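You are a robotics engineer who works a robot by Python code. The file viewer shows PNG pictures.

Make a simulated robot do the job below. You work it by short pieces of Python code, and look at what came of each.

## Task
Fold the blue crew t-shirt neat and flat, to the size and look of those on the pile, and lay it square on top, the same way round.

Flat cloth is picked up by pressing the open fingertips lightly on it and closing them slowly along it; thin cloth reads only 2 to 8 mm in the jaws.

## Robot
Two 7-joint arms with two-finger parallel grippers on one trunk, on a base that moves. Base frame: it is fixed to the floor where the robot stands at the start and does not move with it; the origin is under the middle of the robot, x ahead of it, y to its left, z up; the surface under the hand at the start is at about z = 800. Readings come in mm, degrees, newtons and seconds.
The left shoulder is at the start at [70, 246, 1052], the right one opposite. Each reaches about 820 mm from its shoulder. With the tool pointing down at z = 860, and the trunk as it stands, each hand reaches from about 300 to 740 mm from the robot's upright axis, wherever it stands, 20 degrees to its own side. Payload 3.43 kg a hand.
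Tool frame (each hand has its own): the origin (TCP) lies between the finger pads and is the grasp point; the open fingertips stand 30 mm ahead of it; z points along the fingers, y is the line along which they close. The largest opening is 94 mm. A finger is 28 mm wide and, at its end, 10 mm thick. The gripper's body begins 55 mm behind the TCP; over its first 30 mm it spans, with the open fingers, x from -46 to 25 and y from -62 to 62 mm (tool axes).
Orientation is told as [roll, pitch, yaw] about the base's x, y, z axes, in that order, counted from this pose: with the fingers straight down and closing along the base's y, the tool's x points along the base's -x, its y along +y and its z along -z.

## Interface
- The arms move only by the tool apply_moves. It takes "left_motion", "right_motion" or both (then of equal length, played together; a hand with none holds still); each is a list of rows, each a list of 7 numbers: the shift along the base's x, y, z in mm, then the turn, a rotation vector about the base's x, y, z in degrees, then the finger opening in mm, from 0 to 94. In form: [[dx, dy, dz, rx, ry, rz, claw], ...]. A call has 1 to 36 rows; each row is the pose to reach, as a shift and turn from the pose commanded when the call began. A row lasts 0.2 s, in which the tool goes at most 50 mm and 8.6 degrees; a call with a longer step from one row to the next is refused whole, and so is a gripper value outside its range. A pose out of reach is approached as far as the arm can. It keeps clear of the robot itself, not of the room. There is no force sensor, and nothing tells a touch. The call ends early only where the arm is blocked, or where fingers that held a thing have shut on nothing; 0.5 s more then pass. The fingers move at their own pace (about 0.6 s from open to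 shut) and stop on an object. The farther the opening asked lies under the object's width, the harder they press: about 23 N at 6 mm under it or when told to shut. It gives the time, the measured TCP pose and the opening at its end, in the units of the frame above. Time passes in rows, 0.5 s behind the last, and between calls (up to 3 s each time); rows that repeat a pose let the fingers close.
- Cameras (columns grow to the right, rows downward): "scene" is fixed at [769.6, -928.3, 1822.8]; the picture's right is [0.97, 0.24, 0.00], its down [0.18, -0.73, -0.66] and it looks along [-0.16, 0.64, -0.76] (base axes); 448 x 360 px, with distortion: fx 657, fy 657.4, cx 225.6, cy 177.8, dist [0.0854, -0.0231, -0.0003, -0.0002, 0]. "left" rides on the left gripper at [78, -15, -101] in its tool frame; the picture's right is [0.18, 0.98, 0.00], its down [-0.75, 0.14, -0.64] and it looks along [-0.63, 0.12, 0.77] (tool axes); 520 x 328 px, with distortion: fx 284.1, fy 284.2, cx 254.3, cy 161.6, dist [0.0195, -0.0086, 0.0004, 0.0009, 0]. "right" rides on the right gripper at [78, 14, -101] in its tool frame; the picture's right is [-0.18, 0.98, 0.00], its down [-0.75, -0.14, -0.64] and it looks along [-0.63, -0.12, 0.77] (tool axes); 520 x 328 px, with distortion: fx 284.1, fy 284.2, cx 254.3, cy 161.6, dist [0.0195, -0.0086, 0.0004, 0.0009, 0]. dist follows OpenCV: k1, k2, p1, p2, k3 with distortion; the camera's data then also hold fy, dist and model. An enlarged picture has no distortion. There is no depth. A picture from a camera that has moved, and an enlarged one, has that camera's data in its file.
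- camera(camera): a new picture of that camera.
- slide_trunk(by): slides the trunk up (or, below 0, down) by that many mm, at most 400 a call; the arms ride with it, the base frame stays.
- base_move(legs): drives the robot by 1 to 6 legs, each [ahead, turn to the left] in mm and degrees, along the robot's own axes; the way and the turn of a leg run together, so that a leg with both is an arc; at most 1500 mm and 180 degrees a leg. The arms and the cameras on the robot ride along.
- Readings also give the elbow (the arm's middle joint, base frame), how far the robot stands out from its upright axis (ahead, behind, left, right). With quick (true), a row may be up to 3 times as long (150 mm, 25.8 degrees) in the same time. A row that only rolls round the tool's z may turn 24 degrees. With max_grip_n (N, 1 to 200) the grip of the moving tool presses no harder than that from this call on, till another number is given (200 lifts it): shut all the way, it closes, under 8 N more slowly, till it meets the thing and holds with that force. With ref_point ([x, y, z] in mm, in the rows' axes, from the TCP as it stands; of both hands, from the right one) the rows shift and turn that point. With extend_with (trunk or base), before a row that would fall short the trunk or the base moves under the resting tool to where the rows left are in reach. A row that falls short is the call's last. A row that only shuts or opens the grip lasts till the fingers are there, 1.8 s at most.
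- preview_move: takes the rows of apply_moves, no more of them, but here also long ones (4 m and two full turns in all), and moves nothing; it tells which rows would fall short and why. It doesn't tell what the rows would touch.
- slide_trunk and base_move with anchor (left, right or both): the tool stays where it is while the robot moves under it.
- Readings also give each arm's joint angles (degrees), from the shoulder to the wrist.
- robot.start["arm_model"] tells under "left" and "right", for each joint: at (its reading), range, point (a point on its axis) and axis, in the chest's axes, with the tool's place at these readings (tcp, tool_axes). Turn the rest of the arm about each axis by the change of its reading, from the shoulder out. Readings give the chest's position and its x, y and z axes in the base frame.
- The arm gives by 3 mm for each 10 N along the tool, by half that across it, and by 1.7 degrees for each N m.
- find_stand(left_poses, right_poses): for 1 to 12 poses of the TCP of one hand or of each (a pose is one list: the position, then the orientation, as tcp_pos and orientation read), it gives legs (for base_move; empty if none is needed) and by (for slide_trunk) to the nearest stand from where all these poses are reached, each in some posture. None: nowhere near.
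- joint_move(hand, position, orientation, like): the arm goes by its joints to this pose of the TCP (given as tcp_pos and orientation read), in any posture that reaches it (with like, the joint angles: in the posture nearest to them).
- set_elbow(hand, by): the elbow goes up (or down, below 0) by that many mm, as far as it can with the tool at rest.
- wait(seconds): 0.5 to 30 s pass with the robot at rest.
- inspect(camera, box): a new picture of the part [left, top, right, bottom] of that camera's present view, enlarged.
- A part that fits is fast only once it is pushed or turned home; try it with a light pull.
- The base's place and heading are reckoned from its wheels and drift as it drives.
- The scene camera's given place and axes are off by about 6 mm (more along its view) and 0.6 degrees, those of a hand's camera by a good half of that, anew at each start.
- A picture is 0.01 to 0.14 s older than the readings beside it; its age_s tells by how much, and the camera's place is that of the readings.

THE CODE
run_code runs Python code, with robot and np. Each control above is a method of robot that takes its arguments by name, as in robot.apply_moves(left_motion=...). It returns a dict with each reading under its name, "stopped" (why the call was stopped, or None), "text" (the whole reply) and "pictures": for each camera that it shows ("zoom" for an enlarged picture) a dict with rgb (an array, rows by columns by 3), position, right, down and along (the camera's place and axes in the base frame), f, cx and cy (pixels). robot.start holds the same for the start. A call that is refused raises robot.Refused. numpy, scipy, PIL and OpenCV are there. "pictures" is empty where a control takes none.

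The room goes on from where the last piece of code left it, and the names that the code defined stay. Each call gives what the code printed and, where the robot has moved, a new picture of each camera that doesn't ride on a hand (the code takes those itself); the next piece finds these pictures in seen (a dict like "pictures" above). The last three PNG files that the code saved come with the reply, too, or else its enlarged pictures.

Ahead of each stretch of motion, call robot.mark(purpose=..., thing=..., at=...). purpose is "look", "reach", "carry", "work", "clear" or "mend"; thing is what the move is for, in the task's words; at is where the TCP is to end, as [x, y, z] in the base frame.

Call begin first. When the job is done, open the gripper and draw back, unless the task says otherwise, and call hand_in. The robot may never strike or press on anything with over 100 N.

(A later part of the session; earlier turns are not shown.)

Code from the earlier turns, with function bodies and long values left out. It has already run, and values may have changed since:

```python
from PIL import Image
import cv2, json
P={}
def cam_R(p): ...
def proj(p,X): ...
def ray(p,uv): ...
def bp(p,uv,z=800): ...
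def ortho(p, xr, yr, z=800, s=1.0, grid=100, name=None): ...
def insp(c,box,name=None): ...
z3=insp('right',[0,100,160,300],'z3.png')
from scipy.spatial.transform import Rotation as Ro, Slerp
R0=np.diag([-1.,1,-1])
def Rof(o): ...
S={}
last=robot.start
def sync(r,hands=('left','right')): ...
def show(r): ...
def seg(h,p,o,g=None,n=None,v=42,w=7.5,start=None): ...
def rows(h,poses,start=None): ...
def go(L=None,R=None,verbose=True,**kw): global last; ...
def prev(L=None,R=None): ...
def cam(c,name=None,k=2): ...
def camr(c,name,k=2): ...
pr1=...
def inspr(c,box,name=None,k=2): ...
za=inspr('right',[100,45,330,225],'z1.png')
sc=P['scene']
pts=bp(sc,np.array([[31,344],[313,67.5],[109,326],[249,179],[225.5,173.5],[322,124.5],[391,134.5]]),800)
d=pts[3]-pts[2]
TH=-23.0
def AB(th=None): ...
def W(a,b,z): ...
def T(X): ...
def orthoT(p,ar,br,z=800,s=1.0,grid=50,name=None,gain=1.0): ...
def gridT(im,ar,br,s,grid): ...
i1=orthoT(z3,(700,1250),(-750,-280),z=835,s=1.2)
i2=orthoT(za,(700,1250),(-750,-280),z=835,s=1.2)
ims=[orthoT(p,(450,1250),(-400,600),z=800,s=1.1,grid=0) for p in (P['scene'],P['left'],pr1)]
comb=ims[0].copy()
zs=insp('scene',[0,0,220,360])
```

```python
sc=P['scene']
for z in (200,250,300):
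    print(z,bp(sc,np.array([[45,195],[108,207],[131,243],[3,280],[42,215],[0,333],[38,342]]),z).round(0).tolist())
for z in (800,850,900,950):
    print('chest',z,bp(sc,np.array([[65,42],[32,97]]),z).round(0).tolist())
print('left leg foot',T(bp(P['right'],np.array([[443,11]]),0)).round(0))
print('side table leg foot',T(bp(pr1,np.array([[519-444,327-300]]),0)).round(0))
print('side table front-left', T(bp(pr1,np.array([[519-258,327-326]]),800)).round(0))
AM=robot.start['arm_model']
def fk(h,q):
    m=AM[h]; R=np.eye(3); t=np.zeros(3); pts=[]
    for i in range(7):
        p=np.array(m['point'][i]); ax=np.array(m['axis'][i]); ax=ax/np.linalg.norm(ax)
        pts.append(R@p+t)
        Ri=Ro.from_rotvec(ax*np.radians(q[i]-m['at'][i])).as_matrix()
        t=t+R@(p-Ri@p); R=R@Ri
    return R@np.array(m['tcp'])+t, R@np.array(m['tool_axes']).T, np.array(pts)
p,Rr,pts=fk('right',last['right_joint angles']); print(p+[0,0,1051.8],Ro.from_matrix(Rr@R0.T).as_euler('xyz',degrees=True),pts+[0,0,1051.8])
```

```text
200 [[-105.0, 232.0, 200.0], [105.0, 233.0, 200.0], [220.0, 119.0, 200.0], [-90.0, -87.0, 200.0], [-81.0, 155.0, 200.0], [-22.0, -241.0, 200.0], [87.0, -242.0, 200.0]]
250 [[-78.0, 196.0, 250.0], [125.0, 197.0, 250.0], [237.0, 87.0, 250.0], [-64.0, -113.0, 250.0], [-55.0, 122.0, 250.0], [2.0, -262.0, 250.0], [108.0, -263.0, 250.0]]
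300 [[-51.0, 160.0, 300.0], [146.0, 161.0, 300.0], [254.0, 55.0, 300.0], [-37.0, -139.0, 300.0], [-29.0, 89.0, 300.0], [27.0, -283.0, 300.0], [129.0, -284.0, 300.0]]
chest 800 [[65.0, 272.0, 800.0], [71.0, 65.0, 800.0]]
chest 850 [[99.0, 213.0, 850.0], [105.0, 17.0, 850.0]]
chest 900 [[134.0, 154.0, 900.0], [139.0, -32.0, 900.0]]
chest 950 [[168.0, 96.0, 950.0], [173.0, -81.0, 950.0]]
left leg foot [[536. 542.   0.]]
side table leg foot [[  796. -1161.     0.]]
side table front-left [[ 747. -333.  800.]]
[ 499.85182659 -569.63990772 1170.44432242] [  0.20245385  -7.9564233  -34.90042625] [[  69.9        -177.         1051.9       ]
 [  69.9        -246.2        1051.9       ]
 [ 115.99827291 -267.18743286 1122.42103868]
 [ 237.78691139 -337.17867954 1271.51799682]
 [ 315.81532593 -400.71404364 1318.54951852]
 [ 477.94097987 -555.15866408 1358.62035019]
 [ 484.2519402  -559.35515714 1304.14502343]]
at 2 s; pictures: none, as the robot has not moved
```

```python
def TR(o):  # orientation given in the table frame -> Rotation in base frame
    return Ro.from_euler('z',TH,degrees=True)*Rof(o)
def tip_pose(a,b,z,o,g):
    # pose from the fingertips' midpoint (table frame)
    R=TR(o); d=R.apply([0,0,-1.])
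    return dict(p=W(a,b,z)-30*d,R=R,g=g)
def virt(q,stand,dz=0):
    # pose as it would be seen from the present stand, were the robot at stand=(a,b,heading in table frame)
    o=W(stand[0],stand[1],dz); Rz=Ro.from_euler('z',-(TH+stand[2]),degrees=True)
    bx,by,bh=last['robot x, y, heading']; Rb=Ro.from_euler('z',bh,degrees=True)
    return dict(p=Rb.apply(Rz.apply(q['p']-o))+[bx,by,0],R=Rb*Rz*q['R'],g=q['g'])
def arc(a0,a1,b0,b1,z0,z1,o0,o1,n,hf=0.75,g=0):
    out=[]; r=np.hypot(a1-a0,b1-b0)/2
    for t in np.arange(1,n+1)/n:
        ph=np.pi*t; u=(1-np.cos(ph))/2
        out.append(tip_pose(a0+(a1-a0)*u,b0+(b1-b0)*u,z0+(z1-z0)*t+hf*r*np.sin(ph),np.array(o0)+(np.array(o1)-np.array(o0))*t,g))
    return out
for st in [(210,43,0),(230,47,0)]:
  for tl in (10,20):
    L=[tip_pose(505,300,900,[0,0,0],50),tip_pose(505,300,800,[0,0,0],50)]+arc(505,868,300,300,800,812,[0,0,0],[0,tl,0],8)
    R=[tip_pose(594,-210,900,[0,0,0],50),tip_pose(594,-210,800,[0,0,0],50)]+arc(594,779,-210,-210,800,812,[0,0,0],[0,30,0],8)
    print(st,tl); prev([virt(q,st) for q in L],[virt(q,st) for q in R])
for st in [(400,45,0),(440,45,0)]:
  for tl in (-20,-30):
    L=[tip_pose(1150,300,900,[0,tl,0],50),tip_pose(1150,300,800,[0,tl,0],50)]+arc(1150,787,300,300,800,812,[0,tl,0],[0,-35,0],8)
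    R=[tip_pose(1061,-210,900,[0,0,0],50),tip_pose(1061,-210,800,[0,0,0],50)]+arc(1061,876,-210,-210,800,812,[0,0,0],[0,-30,0],8)
    print(st,tl); prev([virt(q,st) for q in L],[virt(q,st) for q in R])
```

```text
(210, 43, 0) 10
left hand would fall short: row 1, 2, 3 (row 1: joint 1, 4 at its end (1 is at the shoulder); short by 20.0 mm and 0.0 degrees; another posture of the arm reaches the last pose; with extend_with the robot looks for a place from which the rows are in reach)
(210, 43, 0) 20
left hand would fall short: row 1, 2, 3, 9, 10 (row 1: joint 1, 4 at its end (1 is at the shoulder); short by 20.0 mm and 0.0 degrees; no clear posture reaches the last pose from here; it does with the base 100.0 mm ahead and 0.0 to the left; it does with the tool turned by [0.0, -30.0, 0.0] degrees about the base axes; with extend_with the robot looks for a place from which the rows are in reach)
(230, 47, 0) 10
left hand would fall short: row 1, 2, 3, 4 (row 1: joint 1, 4 at its end (1 is at the shoulder); short by 41.0 mm and 0.0 degrees; another posture of the arm reaches the last pose; with extend_with the robot looks for a place from which the rows are in reach)
(230, 47, 0) 20
left hand would fall short: row 1, 2, 3, 10 (row 1: joint 1, 4 at its end (1 is at the shoulder); short by 41.0 mm and 0.0 degrees; no clear posture reaches the last pose from here; it does with the base 100.0 mm ahead and 0.0 to the left; it does with the tool turned by [20.0, -21.0, -7.0] degrees about the base axes; with extend_with the robot looks for a place from which the rows are in reach)
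(400, 45, 0) -20
left hand would fall short: row 9, 10 (row 9: joint 1, 4 at its end (1 is at the shoulder); short by 51.0 mm and 2.0 degrees; the last pose is in reach with the trunk moved by 150.0 mm; with extend_with the robot looks for a place from which the rows are in reach)
(400, 45, 0) -30
left hand would fall short: row 9, 10 (row 9: joint 4 at its end (1 is at the shoulder); short by 60.0 mm and 1.0 degrees; the last pose is in reach with the trunk moved by 150.0 mm; with extend_with the robot looks for a place from which the rows are in reach)
(440, 45, 0) -20
left hand would fall short: row 8, 9, 10 (row 8: joint 4 at its end (1 is at the shoulder); short by 31.0 mm and 1.0 degrees; the last pose is in reach with the trunk moved by 150.0 mm; with extend_with the robot looks for a place from which the rows are in reach)
(440, 45, 0) -30
left hand would fall short: row 8, 9, 10 (row 8: joint 4 at its end (1 is at the shoulder); short by 42.0 mm and 0.0 degrees; the last pose is in reach with the trunk moved by 150.0 mm; with extend_with the robot looks for a place from which the rows are in reach)
at 2 s; pictures: scene
```

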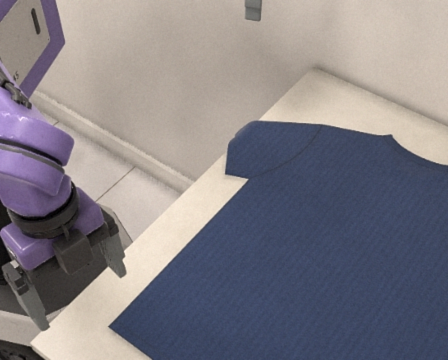

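```python
def pv(L=None,R=None):
    a={}
    n=max(len(L or []),len(R or []))
    if L: a['left_motion']=rows('left',L+[L[-1]]*(n-len(L)))
    if R: a['right_motion']=rows('right',R+[R[-1]]*(n-len(R)))
    return robot.preview_move(**a)['text'][:170]
for dz in (0,80,140):
  for st in [(170,35,0),(190,39,0),(210,43,0)]:
    for t0,tl in ((0,0),(0,10)):
      L=[tip_pose(505,300,860,[0,t0,0],50),tip_pose(505,300,800,[0,t0,0],50)]+arc(505,868,300,300,800,812,[0,t0,0],[0,tl,0],8)
      R=[tip_pose(594,-210,860,[0,0,0],50),tip_pose(594,-210,800,[0,0,0],50)]+arc(594,779,-210,-210,800,812,[0,0,0],[0,30,0],8)
      print(dz,st,t0,tl,pv([virt(q,st,dz) for q in L],[virt(q,st,dz) for q in R]))
for dz in (0,80,140):
  for st in [(380,45,0),(410,45,0)]:
    for t0,tl in ((-20,-20),(-25,-25)):
      L=[tip_pose(1150,300,860,[0,t0,0],50),tip_pose(1150,300,800,[0,t0,0],50)]+arc(1150,787,300,300,800,812,[0,t0,0],[0,tl,0],8)
      R=[tip_pose(1061,-210,860,[0,0,0],50),tip_pose(1061,-210,800,[0,0,0],50)]+arc(1061,876,-210,-210,800,812,[0,0,0],[0,-30,0],8)
      print(dz,st,t0,tl,pv([virt(q,st,dz) for q in L],[virt(q,st,dz) for q in R]))
```

```text
0 (170, 35, 0) 0 0 right hand would fall short: row 10 (row 10: the arm is stretched; short by 28.0 mm and 4.0 degrees; no clear posture reaches the last pose from here; it does with the ba
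0 (170, 35, 0) 0 10 left hand would fall short: row 9, 10 (row 9: the arm is stretched; short by 30.0 mm and 1.0 degrees; no clear posture reaches the last pose from here; it does with the b
0 (190, 39, 0) 0 0 left hand would fall short: row 1, 2 (row 1: joint 1, 4 at its end (1 is at the shoulder); short by 7.0 mm and 0.0 degrees; another posture of the arm reaches the last po
0 (190, 39, 0) 0 10 left hand would fall short: row 1, 2, 10 (row 1: joint 1, 4 at its end (1 is at the shoulder); short by 7.0 mm and 0.0 degrees; no clear posture reaches the last pose fro
0 (210, 43, 0) 0 0 left hand would fall short: row 1, 2, 3 (row 1: joint 1, 4 at its end (1 is at the shoulder); short by 33.0 mm and 0.0 degrees; another posture of the arm reaches the las
0 (210, 43, 0) 0 10 left hand would fall short: row 1, 2, 3 (row 1: joint 1, 4 at its end (1 is at the shoulder); short by 33.0 mm and 0.0 degrees; another posture of the arm reaches the las
80 (170, 35, 0) 0 0 left hand would fall short: row 10 (row 10: the arm is stretched; short by 22.0 mm and 0.0 degrees; the last pose is in reach with the trunk moved by -100.0 mm; with exte
80 (170, 35, 0) 0 10 left hand would fall short: row 9, 10 (row 9: the arm is stretched; short by 29.0 mm and 1.0 degrees; no clear posture reaches the last pose from here; it does with the b
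80 (190, 39, 0) 0 0 right hand would fall short: row 10 (row 10: the arm is stretched; short by 15.0 mm and 2.0 degrees; no clear posture reaches the last pose from here; it does with the ba
80 (190, 39, 0) 0 10 left hand would fall short: row 9, 10 (row 9: the arm is stretched; short by 3.0 mm and 0.0 degrees; no clear posture reaches the last pose from here; it does with the ba
80 (210, 43, 0) 0 0 left hand would fall short: row 1, 2, 3 (row 1: joint 4 at its end (1 is at the shoulder); short by 42.0 mm and 0.0 degrees; another posture of the arm reaches the last p
80 (210, 43, 0) 0 10 left hand would fall short: row 1, 2, 3, 10 (row 1: joint 4 at its end (1 is at the shoulder); short by 42.0 mm and 0.0 degrees; the last pose is in reach with the trunk 
140 (170, 35, 0) 0 0 left hand would fall short: row 10 (row 10: the arm is stretched; short by 45.0 mm and 0.0 degrees; no clear posture reaches the last pose from here; it does with the bas
140 (170, 35, 0) 0 10 left hand would fall short: row 9, 10 (row 9: the arm is stretched; short by 36.0 mm and 1.0 degrees; no clear posture reaches the last pose from here; it does with the b
140 (190, 39, 0) 0 0 right hand would fall short: row 10 (row 10: the arm is stretched; short by 28.0 mm and 4.0 degrees; no clear posture reaches the last pose from here; it does with the ba
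140 (190, 39, 0) 0 10 left hand would fall short: row 9, 10 (row 9: the arm is stretched; short by 12.0 mm and 0.0 degrees; no clear posture reaches the last pose from here; it does with the b
140 (210, 43, 0) 0 0 right hand would fall short: row 10 (row 10: the arm is stretched; short by 10.0 mm and 1.0 degrees; the last pose is in reach with the trunk moved by -50.0 mm; with exte
140 (210, 43, 0) 0 10 left hand would fall short: row 10 (row 10: the arm is stretched; short by 36.0 mm and 1.0 degrees; the last pose is in reach with the trunk moved by -150.0 mm; with exte
0 (380, 45, 0) -20 -20 every row is in reach
0 (380, 45, 0) -25 -25 left hand would fall short: row 10 (row 10: joint 4 at its end (1 is at the shoulder); short by 27.0 mm and 0.0 degrees; the last pose is in reach with the trunk moved by
0 (410, 45, 0) -20 -20 left hand would fall short: row 9, 10 (row 9: joint 1, 4 at its end (1 is at the shoulder); short by 8.0 mm and 0.0 degrees; the last pose is in reach with the trunk move
0 (410, 45, 0) -25 -25 left hand would fall short: row 9, 10 (row 9: joint 1, 4 at its end (1 is at the shoulder); short by 32.0 mm and 0.0 degrees; the last pose is in reach with the trunk mov
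80 (380, 45, 0) -20 -20 left hand would fall short: row 2 (row 2: the arm is stretched; short by 51.0 mm and 0.0 degrees; another posture of the arm reaches the last pose; with extend_with the r
80 (380, 45, 0) -25 -25 every row is in reach
80 (410, 45, 0) -20 -20 every row is in reach
80 (410, 45, 0) -25 -25 left hand would fall short: row 9, 10 (row 9: joint 4 at its end (1 is at the shoulder); short by 28.0 mm and 0.0 degrees; the last pose is in reach with the trunk moved 
140 (380, 45, 0) -20 -20 left hand would fall short: row 1, 2, 3 (row 1: the arm is stretched; short by 24.0 mm and 1.0 degrees; another posture of the arm reaches the last pose; with extend_with
140 (380, 45, 0) -25 -25 left hand would fall short: row 2 (row 2: the arm is stretched; short by 34.0 mm and 0.0 degrees; another posture of the arm reaches the last pose; with extend_with the r
140 (410, 45, 0) -20 -20 every row is in reach
140 (410, 45, 0) -25 -25 every row is in reach
at 2 s; pictures: scene
```

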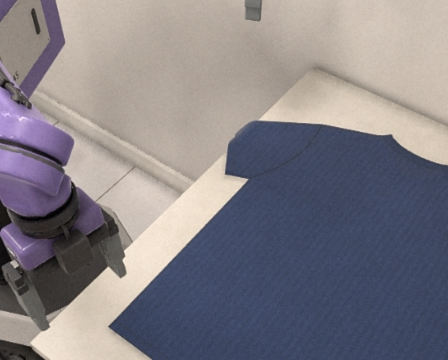

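```python
robot.mark(purpose='reach',thing='blue crew t-shirt',at=[float(x) for x in W(790,150,1267)])
r=robot.slide_trunk(by=130); show(r)
r=robot.base_move(legs=[[216,-23]]); last=r; show(r); sync(r)
print(T(np.array([*r['robot x, y, heading'][:2],0])))
pl2=camr('left','l.png'); 
orthoT(pl2,(450,1300),(-400,650),z=800,s=1.0,name='o_l.png')
```

```text
t 4.3 stopped None
  left [575.9, 108.6, 1266.3] [0.0, 0.0, 0.1] open 94.0 J [144.3, -4.9, 20.3, 49.8, 31.0, -116.5, 57.7] elb [260.0, 211.0, 1399.0]
  right [500.7, -570.0, 1299.1] [0.1, -8.0, -34.8] open 94.0 J [146.4, 13.4, -47.8, 47.1, 54.8, -112.6, 27.7] elb [240.0, -335.0, 1401.0]
  base [0.2, -0.1, -0.1] chest [0.6, -0.4, 1181.6] out [640.0, 270.0, 310.0, 630.0]
t 6.9 stopped None
  left [781.7, -163.2, 1267.1] [0.0, -0.1, -22.5] open 94.0 J [144.2, -5.0, 20.3, 49.5, 31.1, -116.7, 57.9] elb [530.0, 52.0, 1399.0]
  right [451.4, -760.7, 1300.1] [0.0, -8.0, -57.7] open 94.0 J [146.4, 13.5, -47.8, 46.9, 54.7, -112.8, 28.2] elb [301.0, -444.0, 1401.0]
  base [205.4, -44.2, -22.9] chest [208.6, -42.6, 1181.6] out [640.0, 270.0, 310.0, 630.0]
[206.34201278  39.56985927   0.        ]
at 7 s; pictures: scene, l.png, o_l.png
```

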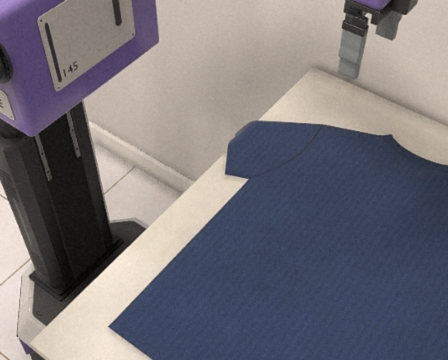

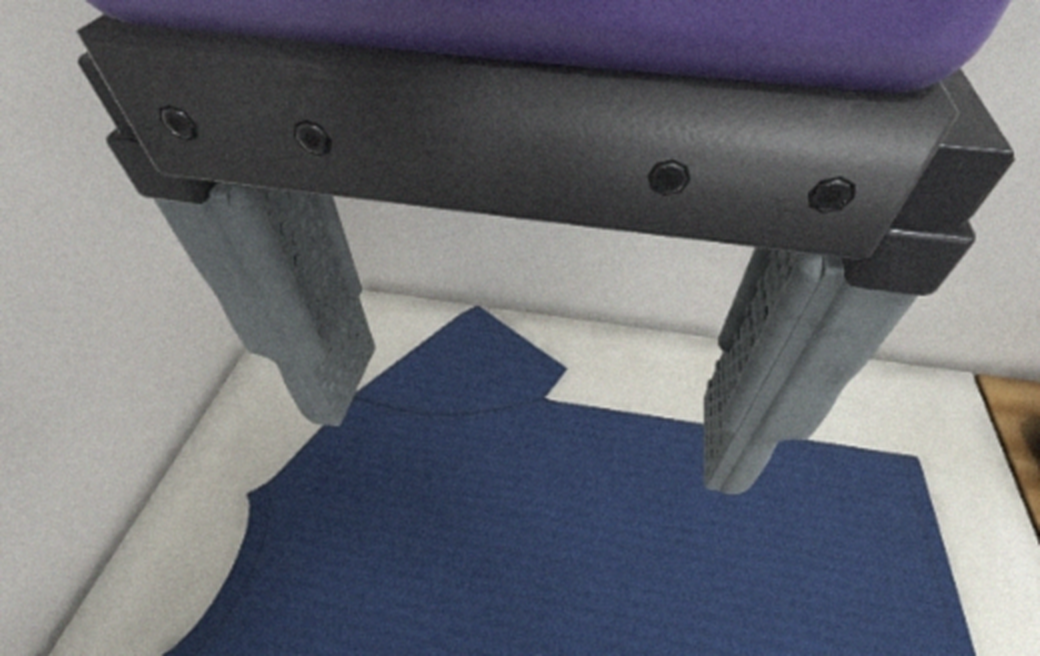

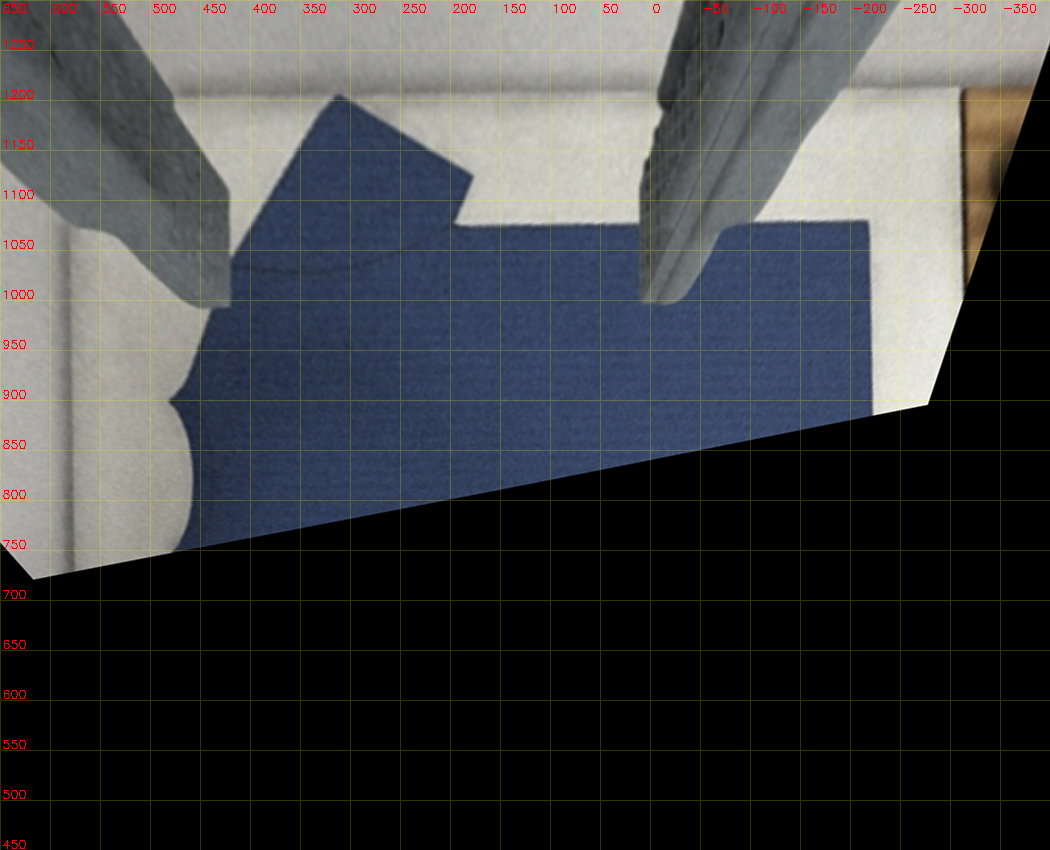

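```python
def to(h,q,start=None,**k): return seg(h,q['p'],q['R'],q['g'],start=start,**k)
def ease(h,q,start=None,n=None,v=40,w=7):
    s=start or S[h]
    d=np.linalg.norm(q['p']-s['p']); ang=np.degrees((q['R']*s['R'].inv()).magnitude())
    if n is None: n=max(1,int(np.ceil(max(d/v,ang/w)*1.0)))
    sl=Slerp([0,1],Ro.concatenate([s['R'],q['R']]))
    t=np.arange(1,n+1)/n; u=t-0.18*np.sin(2*np.pi*t)/(2*np.pi)
    return [dict(p=s['p']+(q['p']-s['p'])*x,R=sl(min(1,x)),g=s['g']+(q['g']-s['g'])*x) for x in u]
def nrows(h,q,v=40,w=7):
    s=S[h]; return max(1,int(np.ceil(max(np.linalg.norm(q['p']-s['p'])/v,np.degrees((q['R']*s['R'].inv()).magnitude())/w))))
def both(qL,qR,**k):
    n=max(nrows('left',qL,**k),nrows('right',qR,**k)); return ease('left',qL,n=n),ease('right',qR,n=n)
def st(r=None):
    r=r or last
    for h in('left','right'):
        R=Rof(r[h+'_orientation']); p=np.array(r[h+'_tcp_pos']); tip=p+30*R.apply([0,0,-1.])
        tc=S[h]['p']+30*S[h]['R'].apply([0,0,-1.])
        print(h,'tip',T(tip).round(1),'cmd',T(tc).round(1),'ori',(Ro.from_euler('z',-TH,degrees=True)*R).as_euler('xyz',degrees=True).round(1),'open',r[h+'_opening'],'elbow',T(np.array(r[h+'_elbow'])).round(0),'J',np.round(r[h+'_joint angles']))
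    print('base',T(np.array([*r['robot x, y, heading'][:2],0])).round(1),round(r['robot x, y, heading'][2]-TH,1),'chest z',r['chest position'][2],'t',r['time'],r['stopped'])
qL=tip_pose(515,305,880,[0,0,0],50); qR=tip_pose(594,-205,880,[0,0,0],44)
L,R=both(qL,qR); print(len(L),pv(L,R))
L2=[qL,tip_pose(505,305,800,[0,0,0],50)]+arc(505,868,305,305,800,812,[0,0,0],[0,0,0],8)
R2=[qR,tip_pose(594,-205,800,[0,0,0],50)]+arc(594,779,-205,-205,800,812,[0,0,0],[0,20,0],8)
print(pv(L+L2,R+R2))
```

```text
13 every row is in reach
every row is in reach
at 7 s; pictures: scene
```

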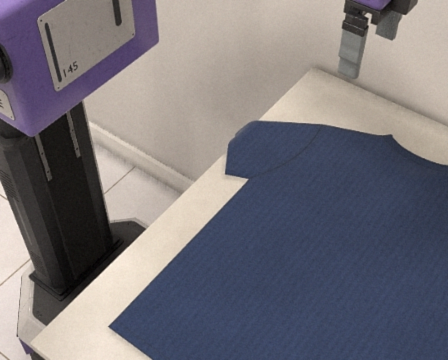

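```python
robot.mark(purpose='reach',thing='near sleeve and near hem corner of the blue t-shirt',at=[float(x) for x in qL['p']])
go(L[:9],R[:9],verbose=False); st()
pl3=camr('left','l.png'); pr3=camr('right','r.png')
```

```text
left tip [590.2 262.8 980.1] cmd [590.4 262.9 980.3] ori [ 0.1 -0.1  0.1] open 62.1 elbow [ 377.  318. 1453.] J [166.   6.   8. 131.  -3. -42.  28.]
right tip [ 627.9 -294.8  989.4] cmd [ 628.5 -295.   989.6] ori [ -0.5  -2.3 -10. ] open 58.0 elbow [ 415. -144. 1432.] J [157. -14. -23. 123.  44. -48. -17.]
base [206.3  39.6   0. ] 0.1 chest z 1181.7 t 9.3 None
at 9 s; pictures: scene, l.png, r.png
```

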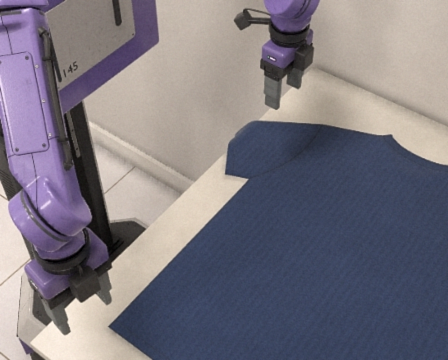

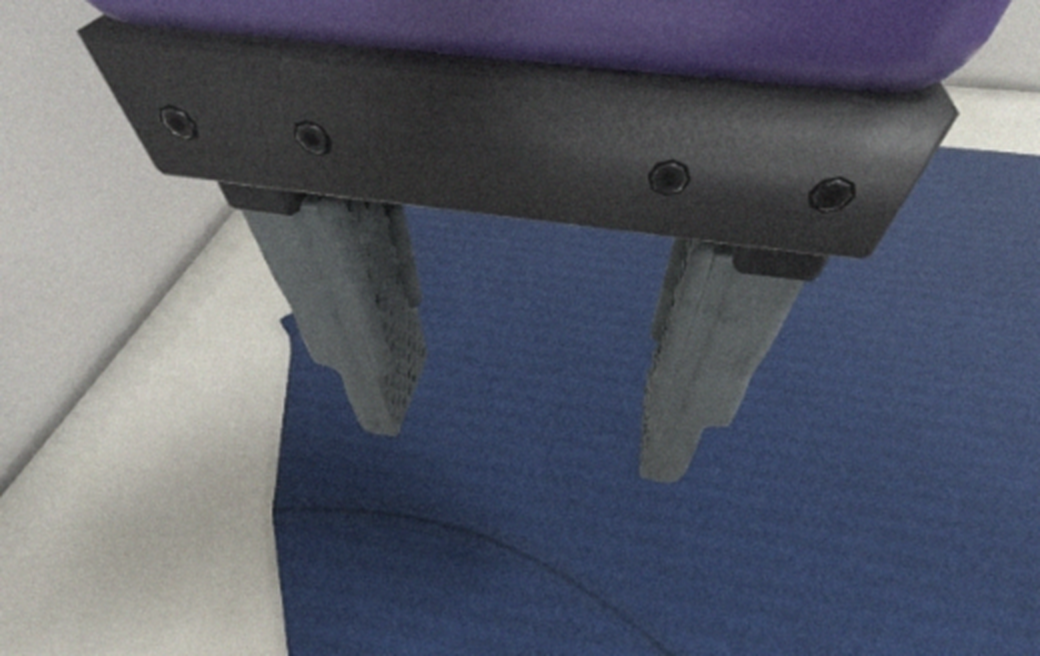

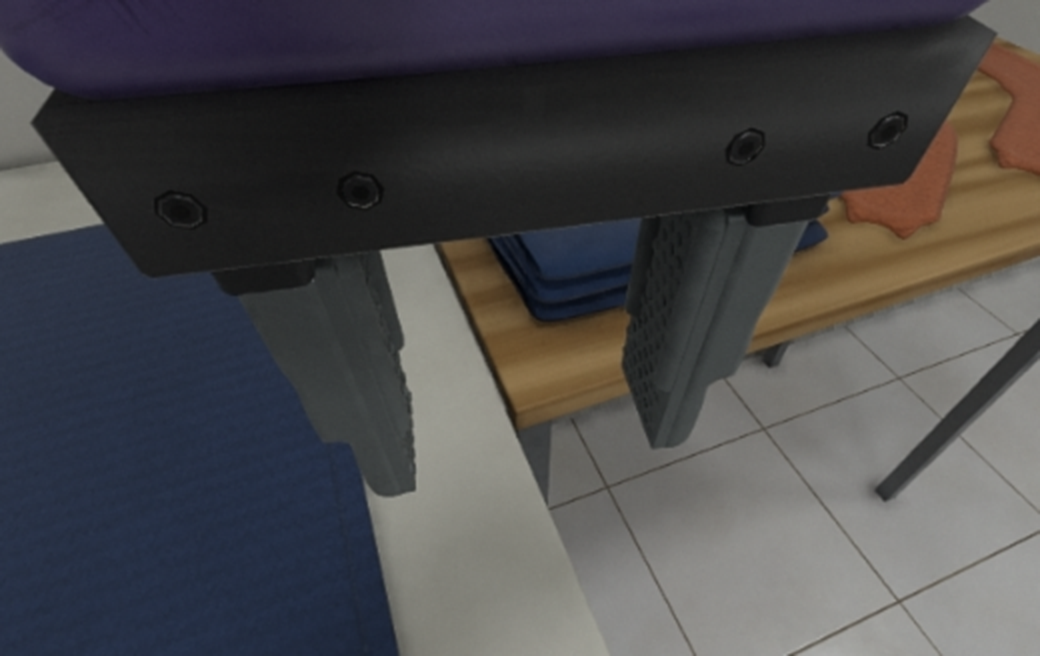

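```python
go(L[9:],R[9:],verbose=False); st()
pl4=camr('left','l.png'); pr4=camr('right','r.png')
i1=orthoT(pl4,(440,700),(150,450),z=802,s=2,grid=25);i2=orthoT(pr4,(500,760),(-350,-50),z=802,s=2,grid=25)
Image.fromarray(np.hstack([i1,i2])).save('z1.png')
```

```text
left tip [515.6 304.7 880.2] cmd [515. 305. 880.] ori [-0.1  0.   0.2] open 49.9 elbow [ 434.  317. 1426.] J [153.   5.  -3. 144. -17. -11.  18.]
right tip [ 594.  -204.9  880. ] cmd [ 594. -205.  880.] ori [ 0.  -0.1 -0.3] open 44.1 elbow [ 461. -146. 1403.] J [146. -12.  -5. 129.  42. -25. -25.]
base [206.3  39.6   0. ] 0.1 chest z 1182.2 t 11.2 None
at 11 s; pictures: scene, l.png, r.png, z1.png
```

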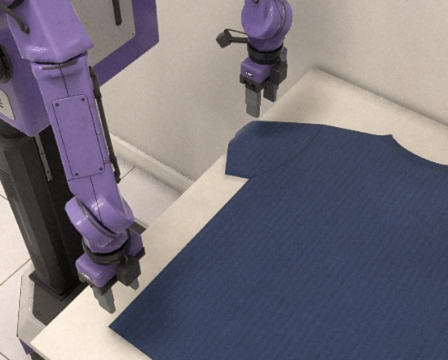

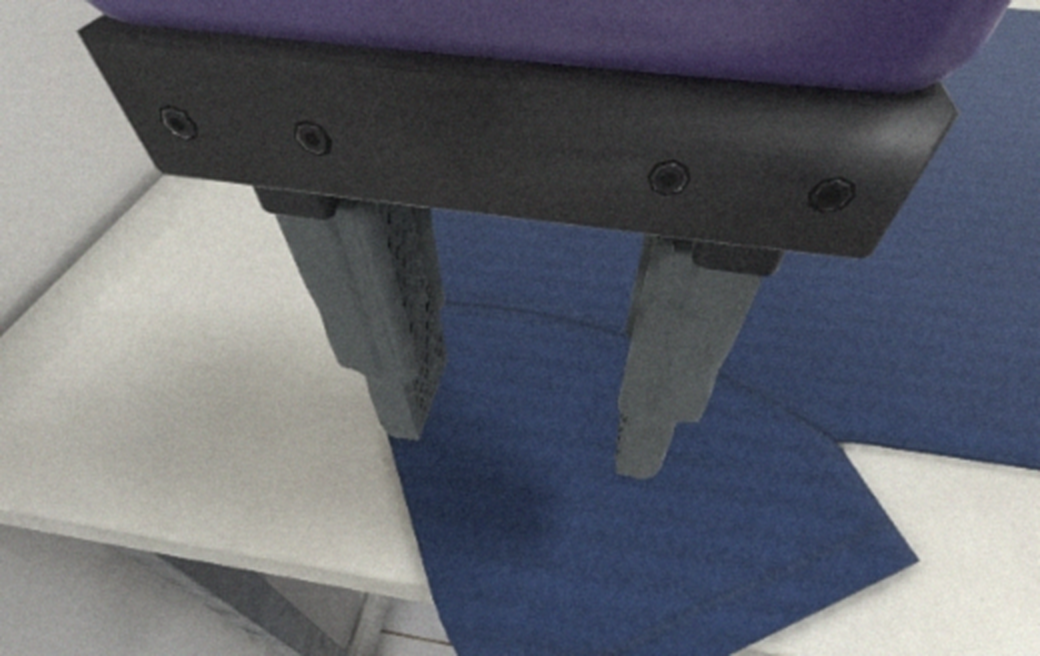

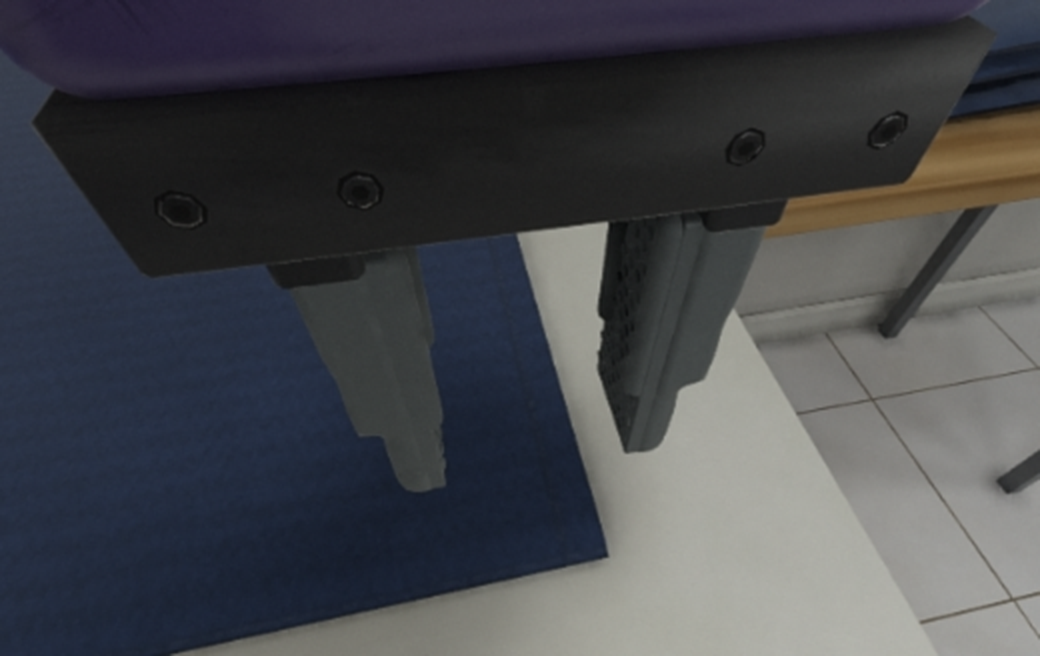

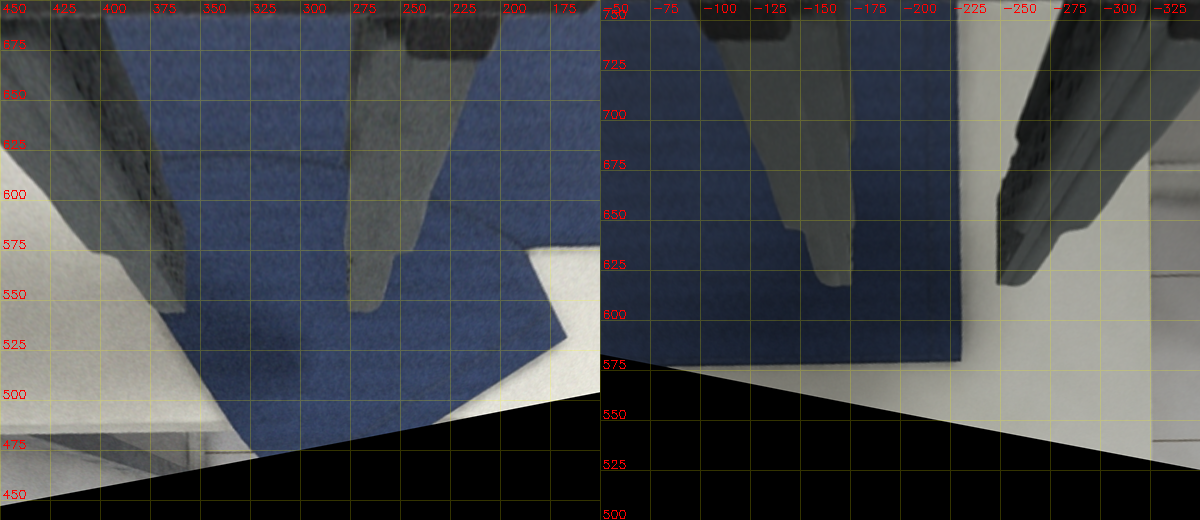

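```python
qL=tip_pose(507,303,801,[0,0,0],50); qR=tip_pose(592,-198,801,[0,0,0],44)
L=[tip_pose(510,304,845,[0,0,0],50),tip_pose(507,303,818,[0,0,0],50),tip_pose(507,303,806,[0,0,0],50),qL]
R=[tip_pose(593,-201,845,[0,0,0],44),tip_pose(592,-198,818,[0,0,0],44),tip_pose(592,-198,806,[0,0,0],44),qR]
print(pv(L,R))
go(L,R,verbose=False); st()
pl5=camr('left','l.png'); pr5=camr('right','r.png')
zs=insp('scene',[70,270,170,350],'z1.png')
```

```text
every row is in reach
left tip [506.3 302.6 802.3] cmd [507. 303. 801.] ori [-0.1 -0.1  0.2] open 49.9 elbow [ 509.  293. 1358.] J [133.   0.  -2. 138. -20.   7.  14.]
right tip [ 592.3 -197.5  802.6] cmd [ 592. -198.  801.] ori [-0.1 -0.2 -0.3] open 44.1 elbow [ 517. -169. 1348.] J [131.  -7.  -2. 123.  40. -11. -30.]
base [206.2  39.5   0. ] 0.1 chest z 1182.4 t 12.5 None
at 13 s; pictures: scene, l.png, r.png, z1.png
```

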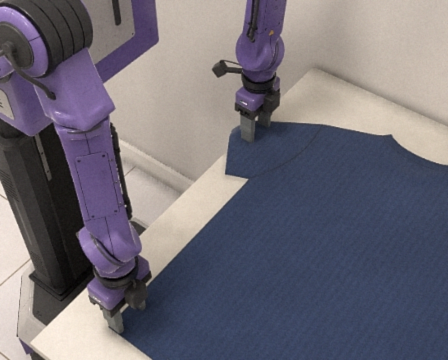

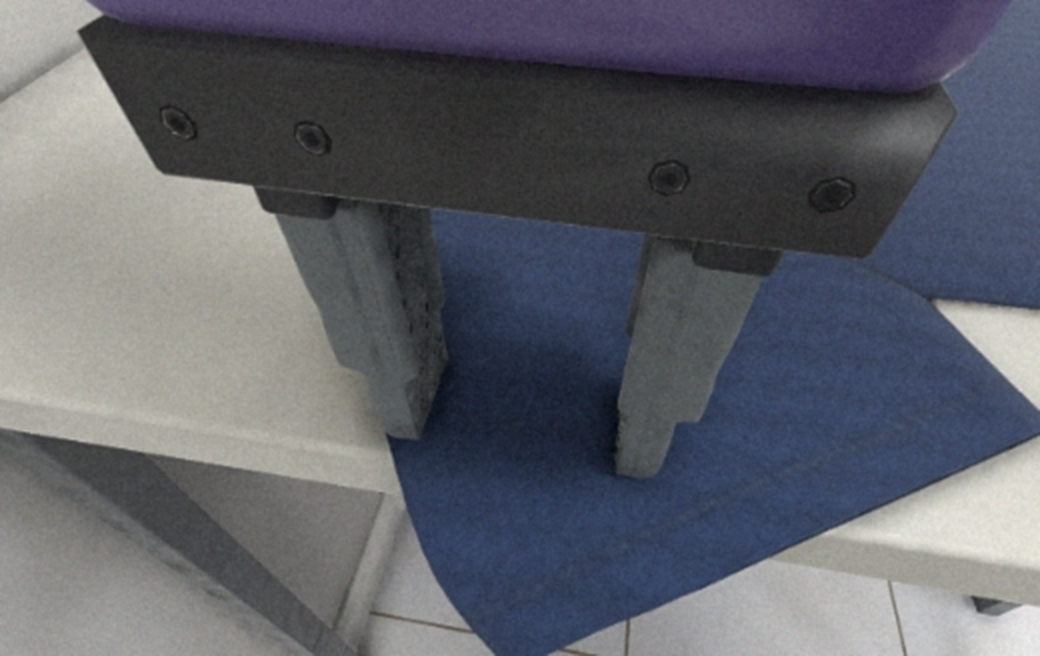

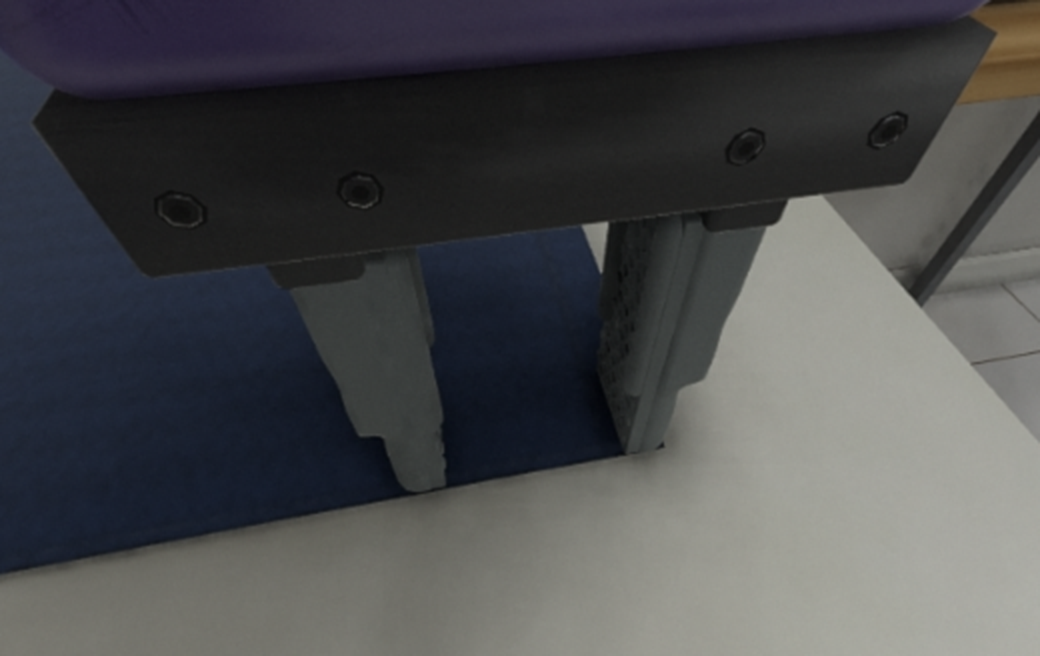

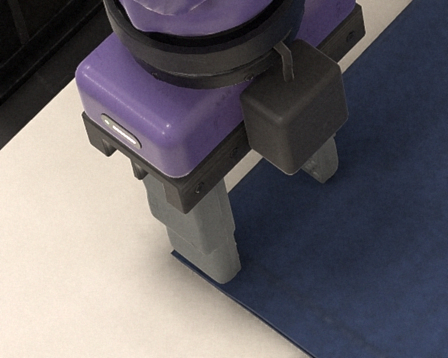

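```python
robot.mark(purpose='work',thing='pinch the near side of the blue t-shirt',at=[float(x) for x in qL['p']])
n=9
L=[tip_pose(507,303,800.5,[0,0,0],50*(1-i/n)) for i in range(1,n+1)]
R=[tip_pose(592,-198+18*i/n,800.5,[0,0,0],44*(1-i/n)) for i in range(1,n+1)]
go(L+L[-1:],R+R[-1:],verbose=False); st()
pl6=camr('left','l.png'); pr6=camr('right','r.png')
zs=insp('scene',[70,270,170,350],'z1.png')
```

```text
left tip [506.7 302.1 802.3] cmd [507.  303.  800.5] ori [ 0.2 -0.2  0.1] open 4.3 elbow [ 509.  290. 1358.] J [133.  -0.  -2. 138. -20.   7.  15.]
right tip [ 592.9 -179.9  802.6] cmd [ 592.  -180.   800.5] ori [-0.2  0.  -0.1] open 4.1 elbow [ 515. -153. 1348.] J [131. -10.  -0. 123.  42. -12. -28.]
base [206.3  39.6   0. ] 0.1 chest z 1182.2 t 15.0 None
at 15 s; pictures: scene, l.png, r.png, z1.png
```

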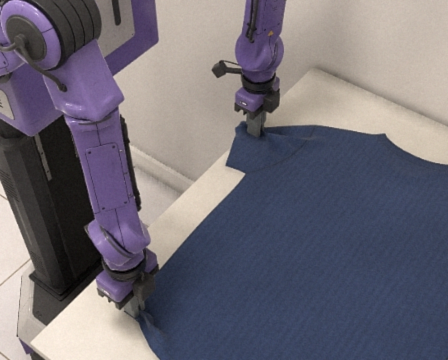

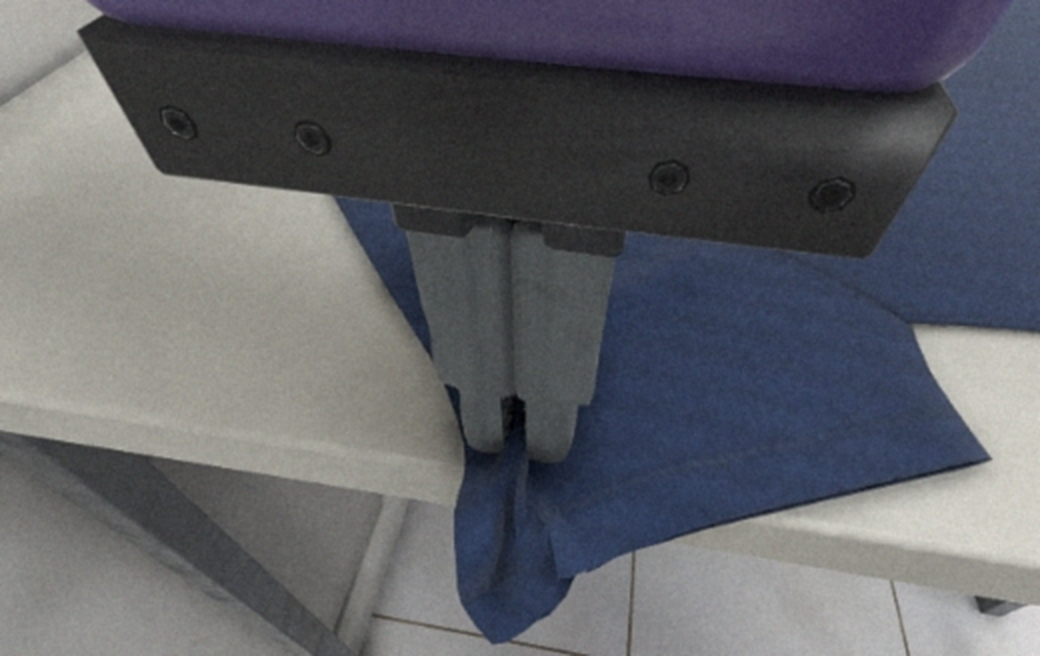

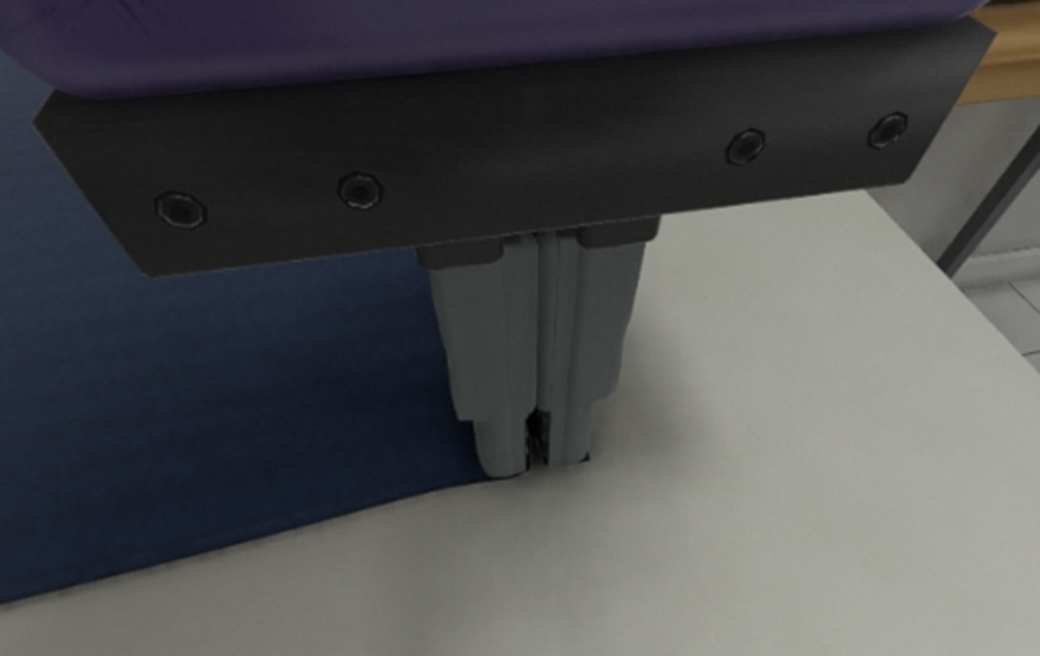

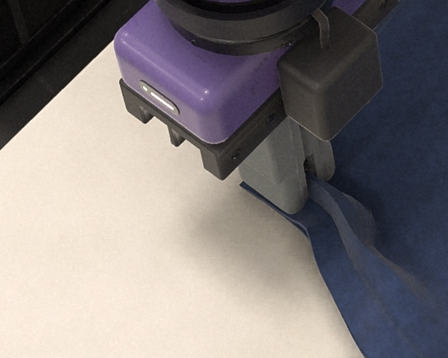

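```python
def scn(name='z1.png',ar=(450,1150),br=(-350,600),z=802,s=1.2,gain=1.0):
    p=cam('scene'); orthoT(p,ar,br,z=z,s=s,name=name,gain=gain); return p
sc6=scn()
```

```text
at 15 s; pictures: z1.png
```

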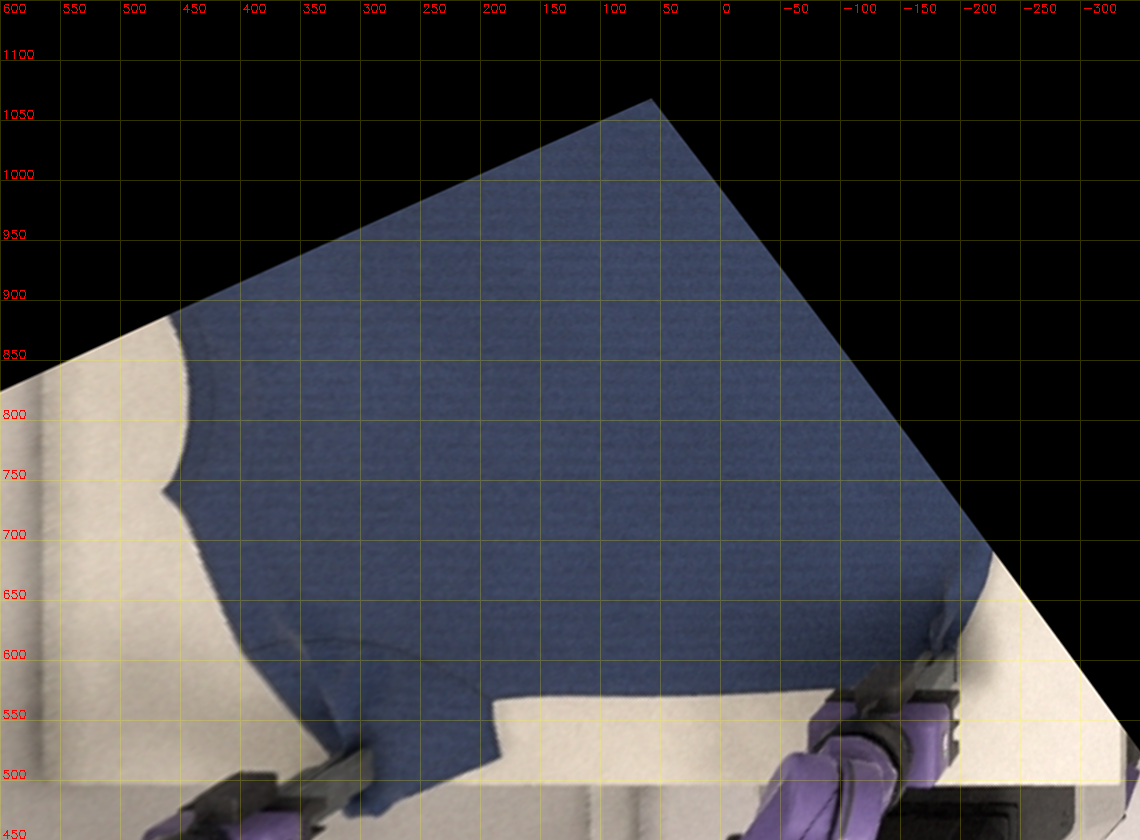

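```python
n=16
L=arc(507,815,303,303,802,828,[0,0,0],[0,5,0],n,hf=0.85)
R=arc(592,752,-180,-180,802,822,[0,0,0],[0,25,0],n,hf=0.8)
print(pv(L,R))
robot.mark(purpose='work',thing='fold the near side of the blue t-shirt in',at=[float(x) for x in L[-1]['p']])
go(L,R,verbose=False); st()
pl7=camr('left','l.png'); pr7=camr('right','r.png'); sc7=scn()
```

```text
every row is in reach
left tip [814.9 302.6 828. ] cmd [815. 303. 828.] ori [-0.1  4.9 -0.1] open 4.3 elbow [ 560.  322. 1241.] J [108.   7.  10.  59.   3. -64.  23.]
right tip [ 752.3 -180.5  822.1] cmd [ 752. -180.  822.] ori [ 0.  24.7  0. ] open 4.1 elbow [ 568. -179. 1214.] J [102.  -5.  -6.  52.  34. -89.  25.]
base [206.3  39.6   0. ] 0.1 chest z 1181.7 t 19.7 None
at 20 s; pictures: scene, l.png, r.png, z1.png
```

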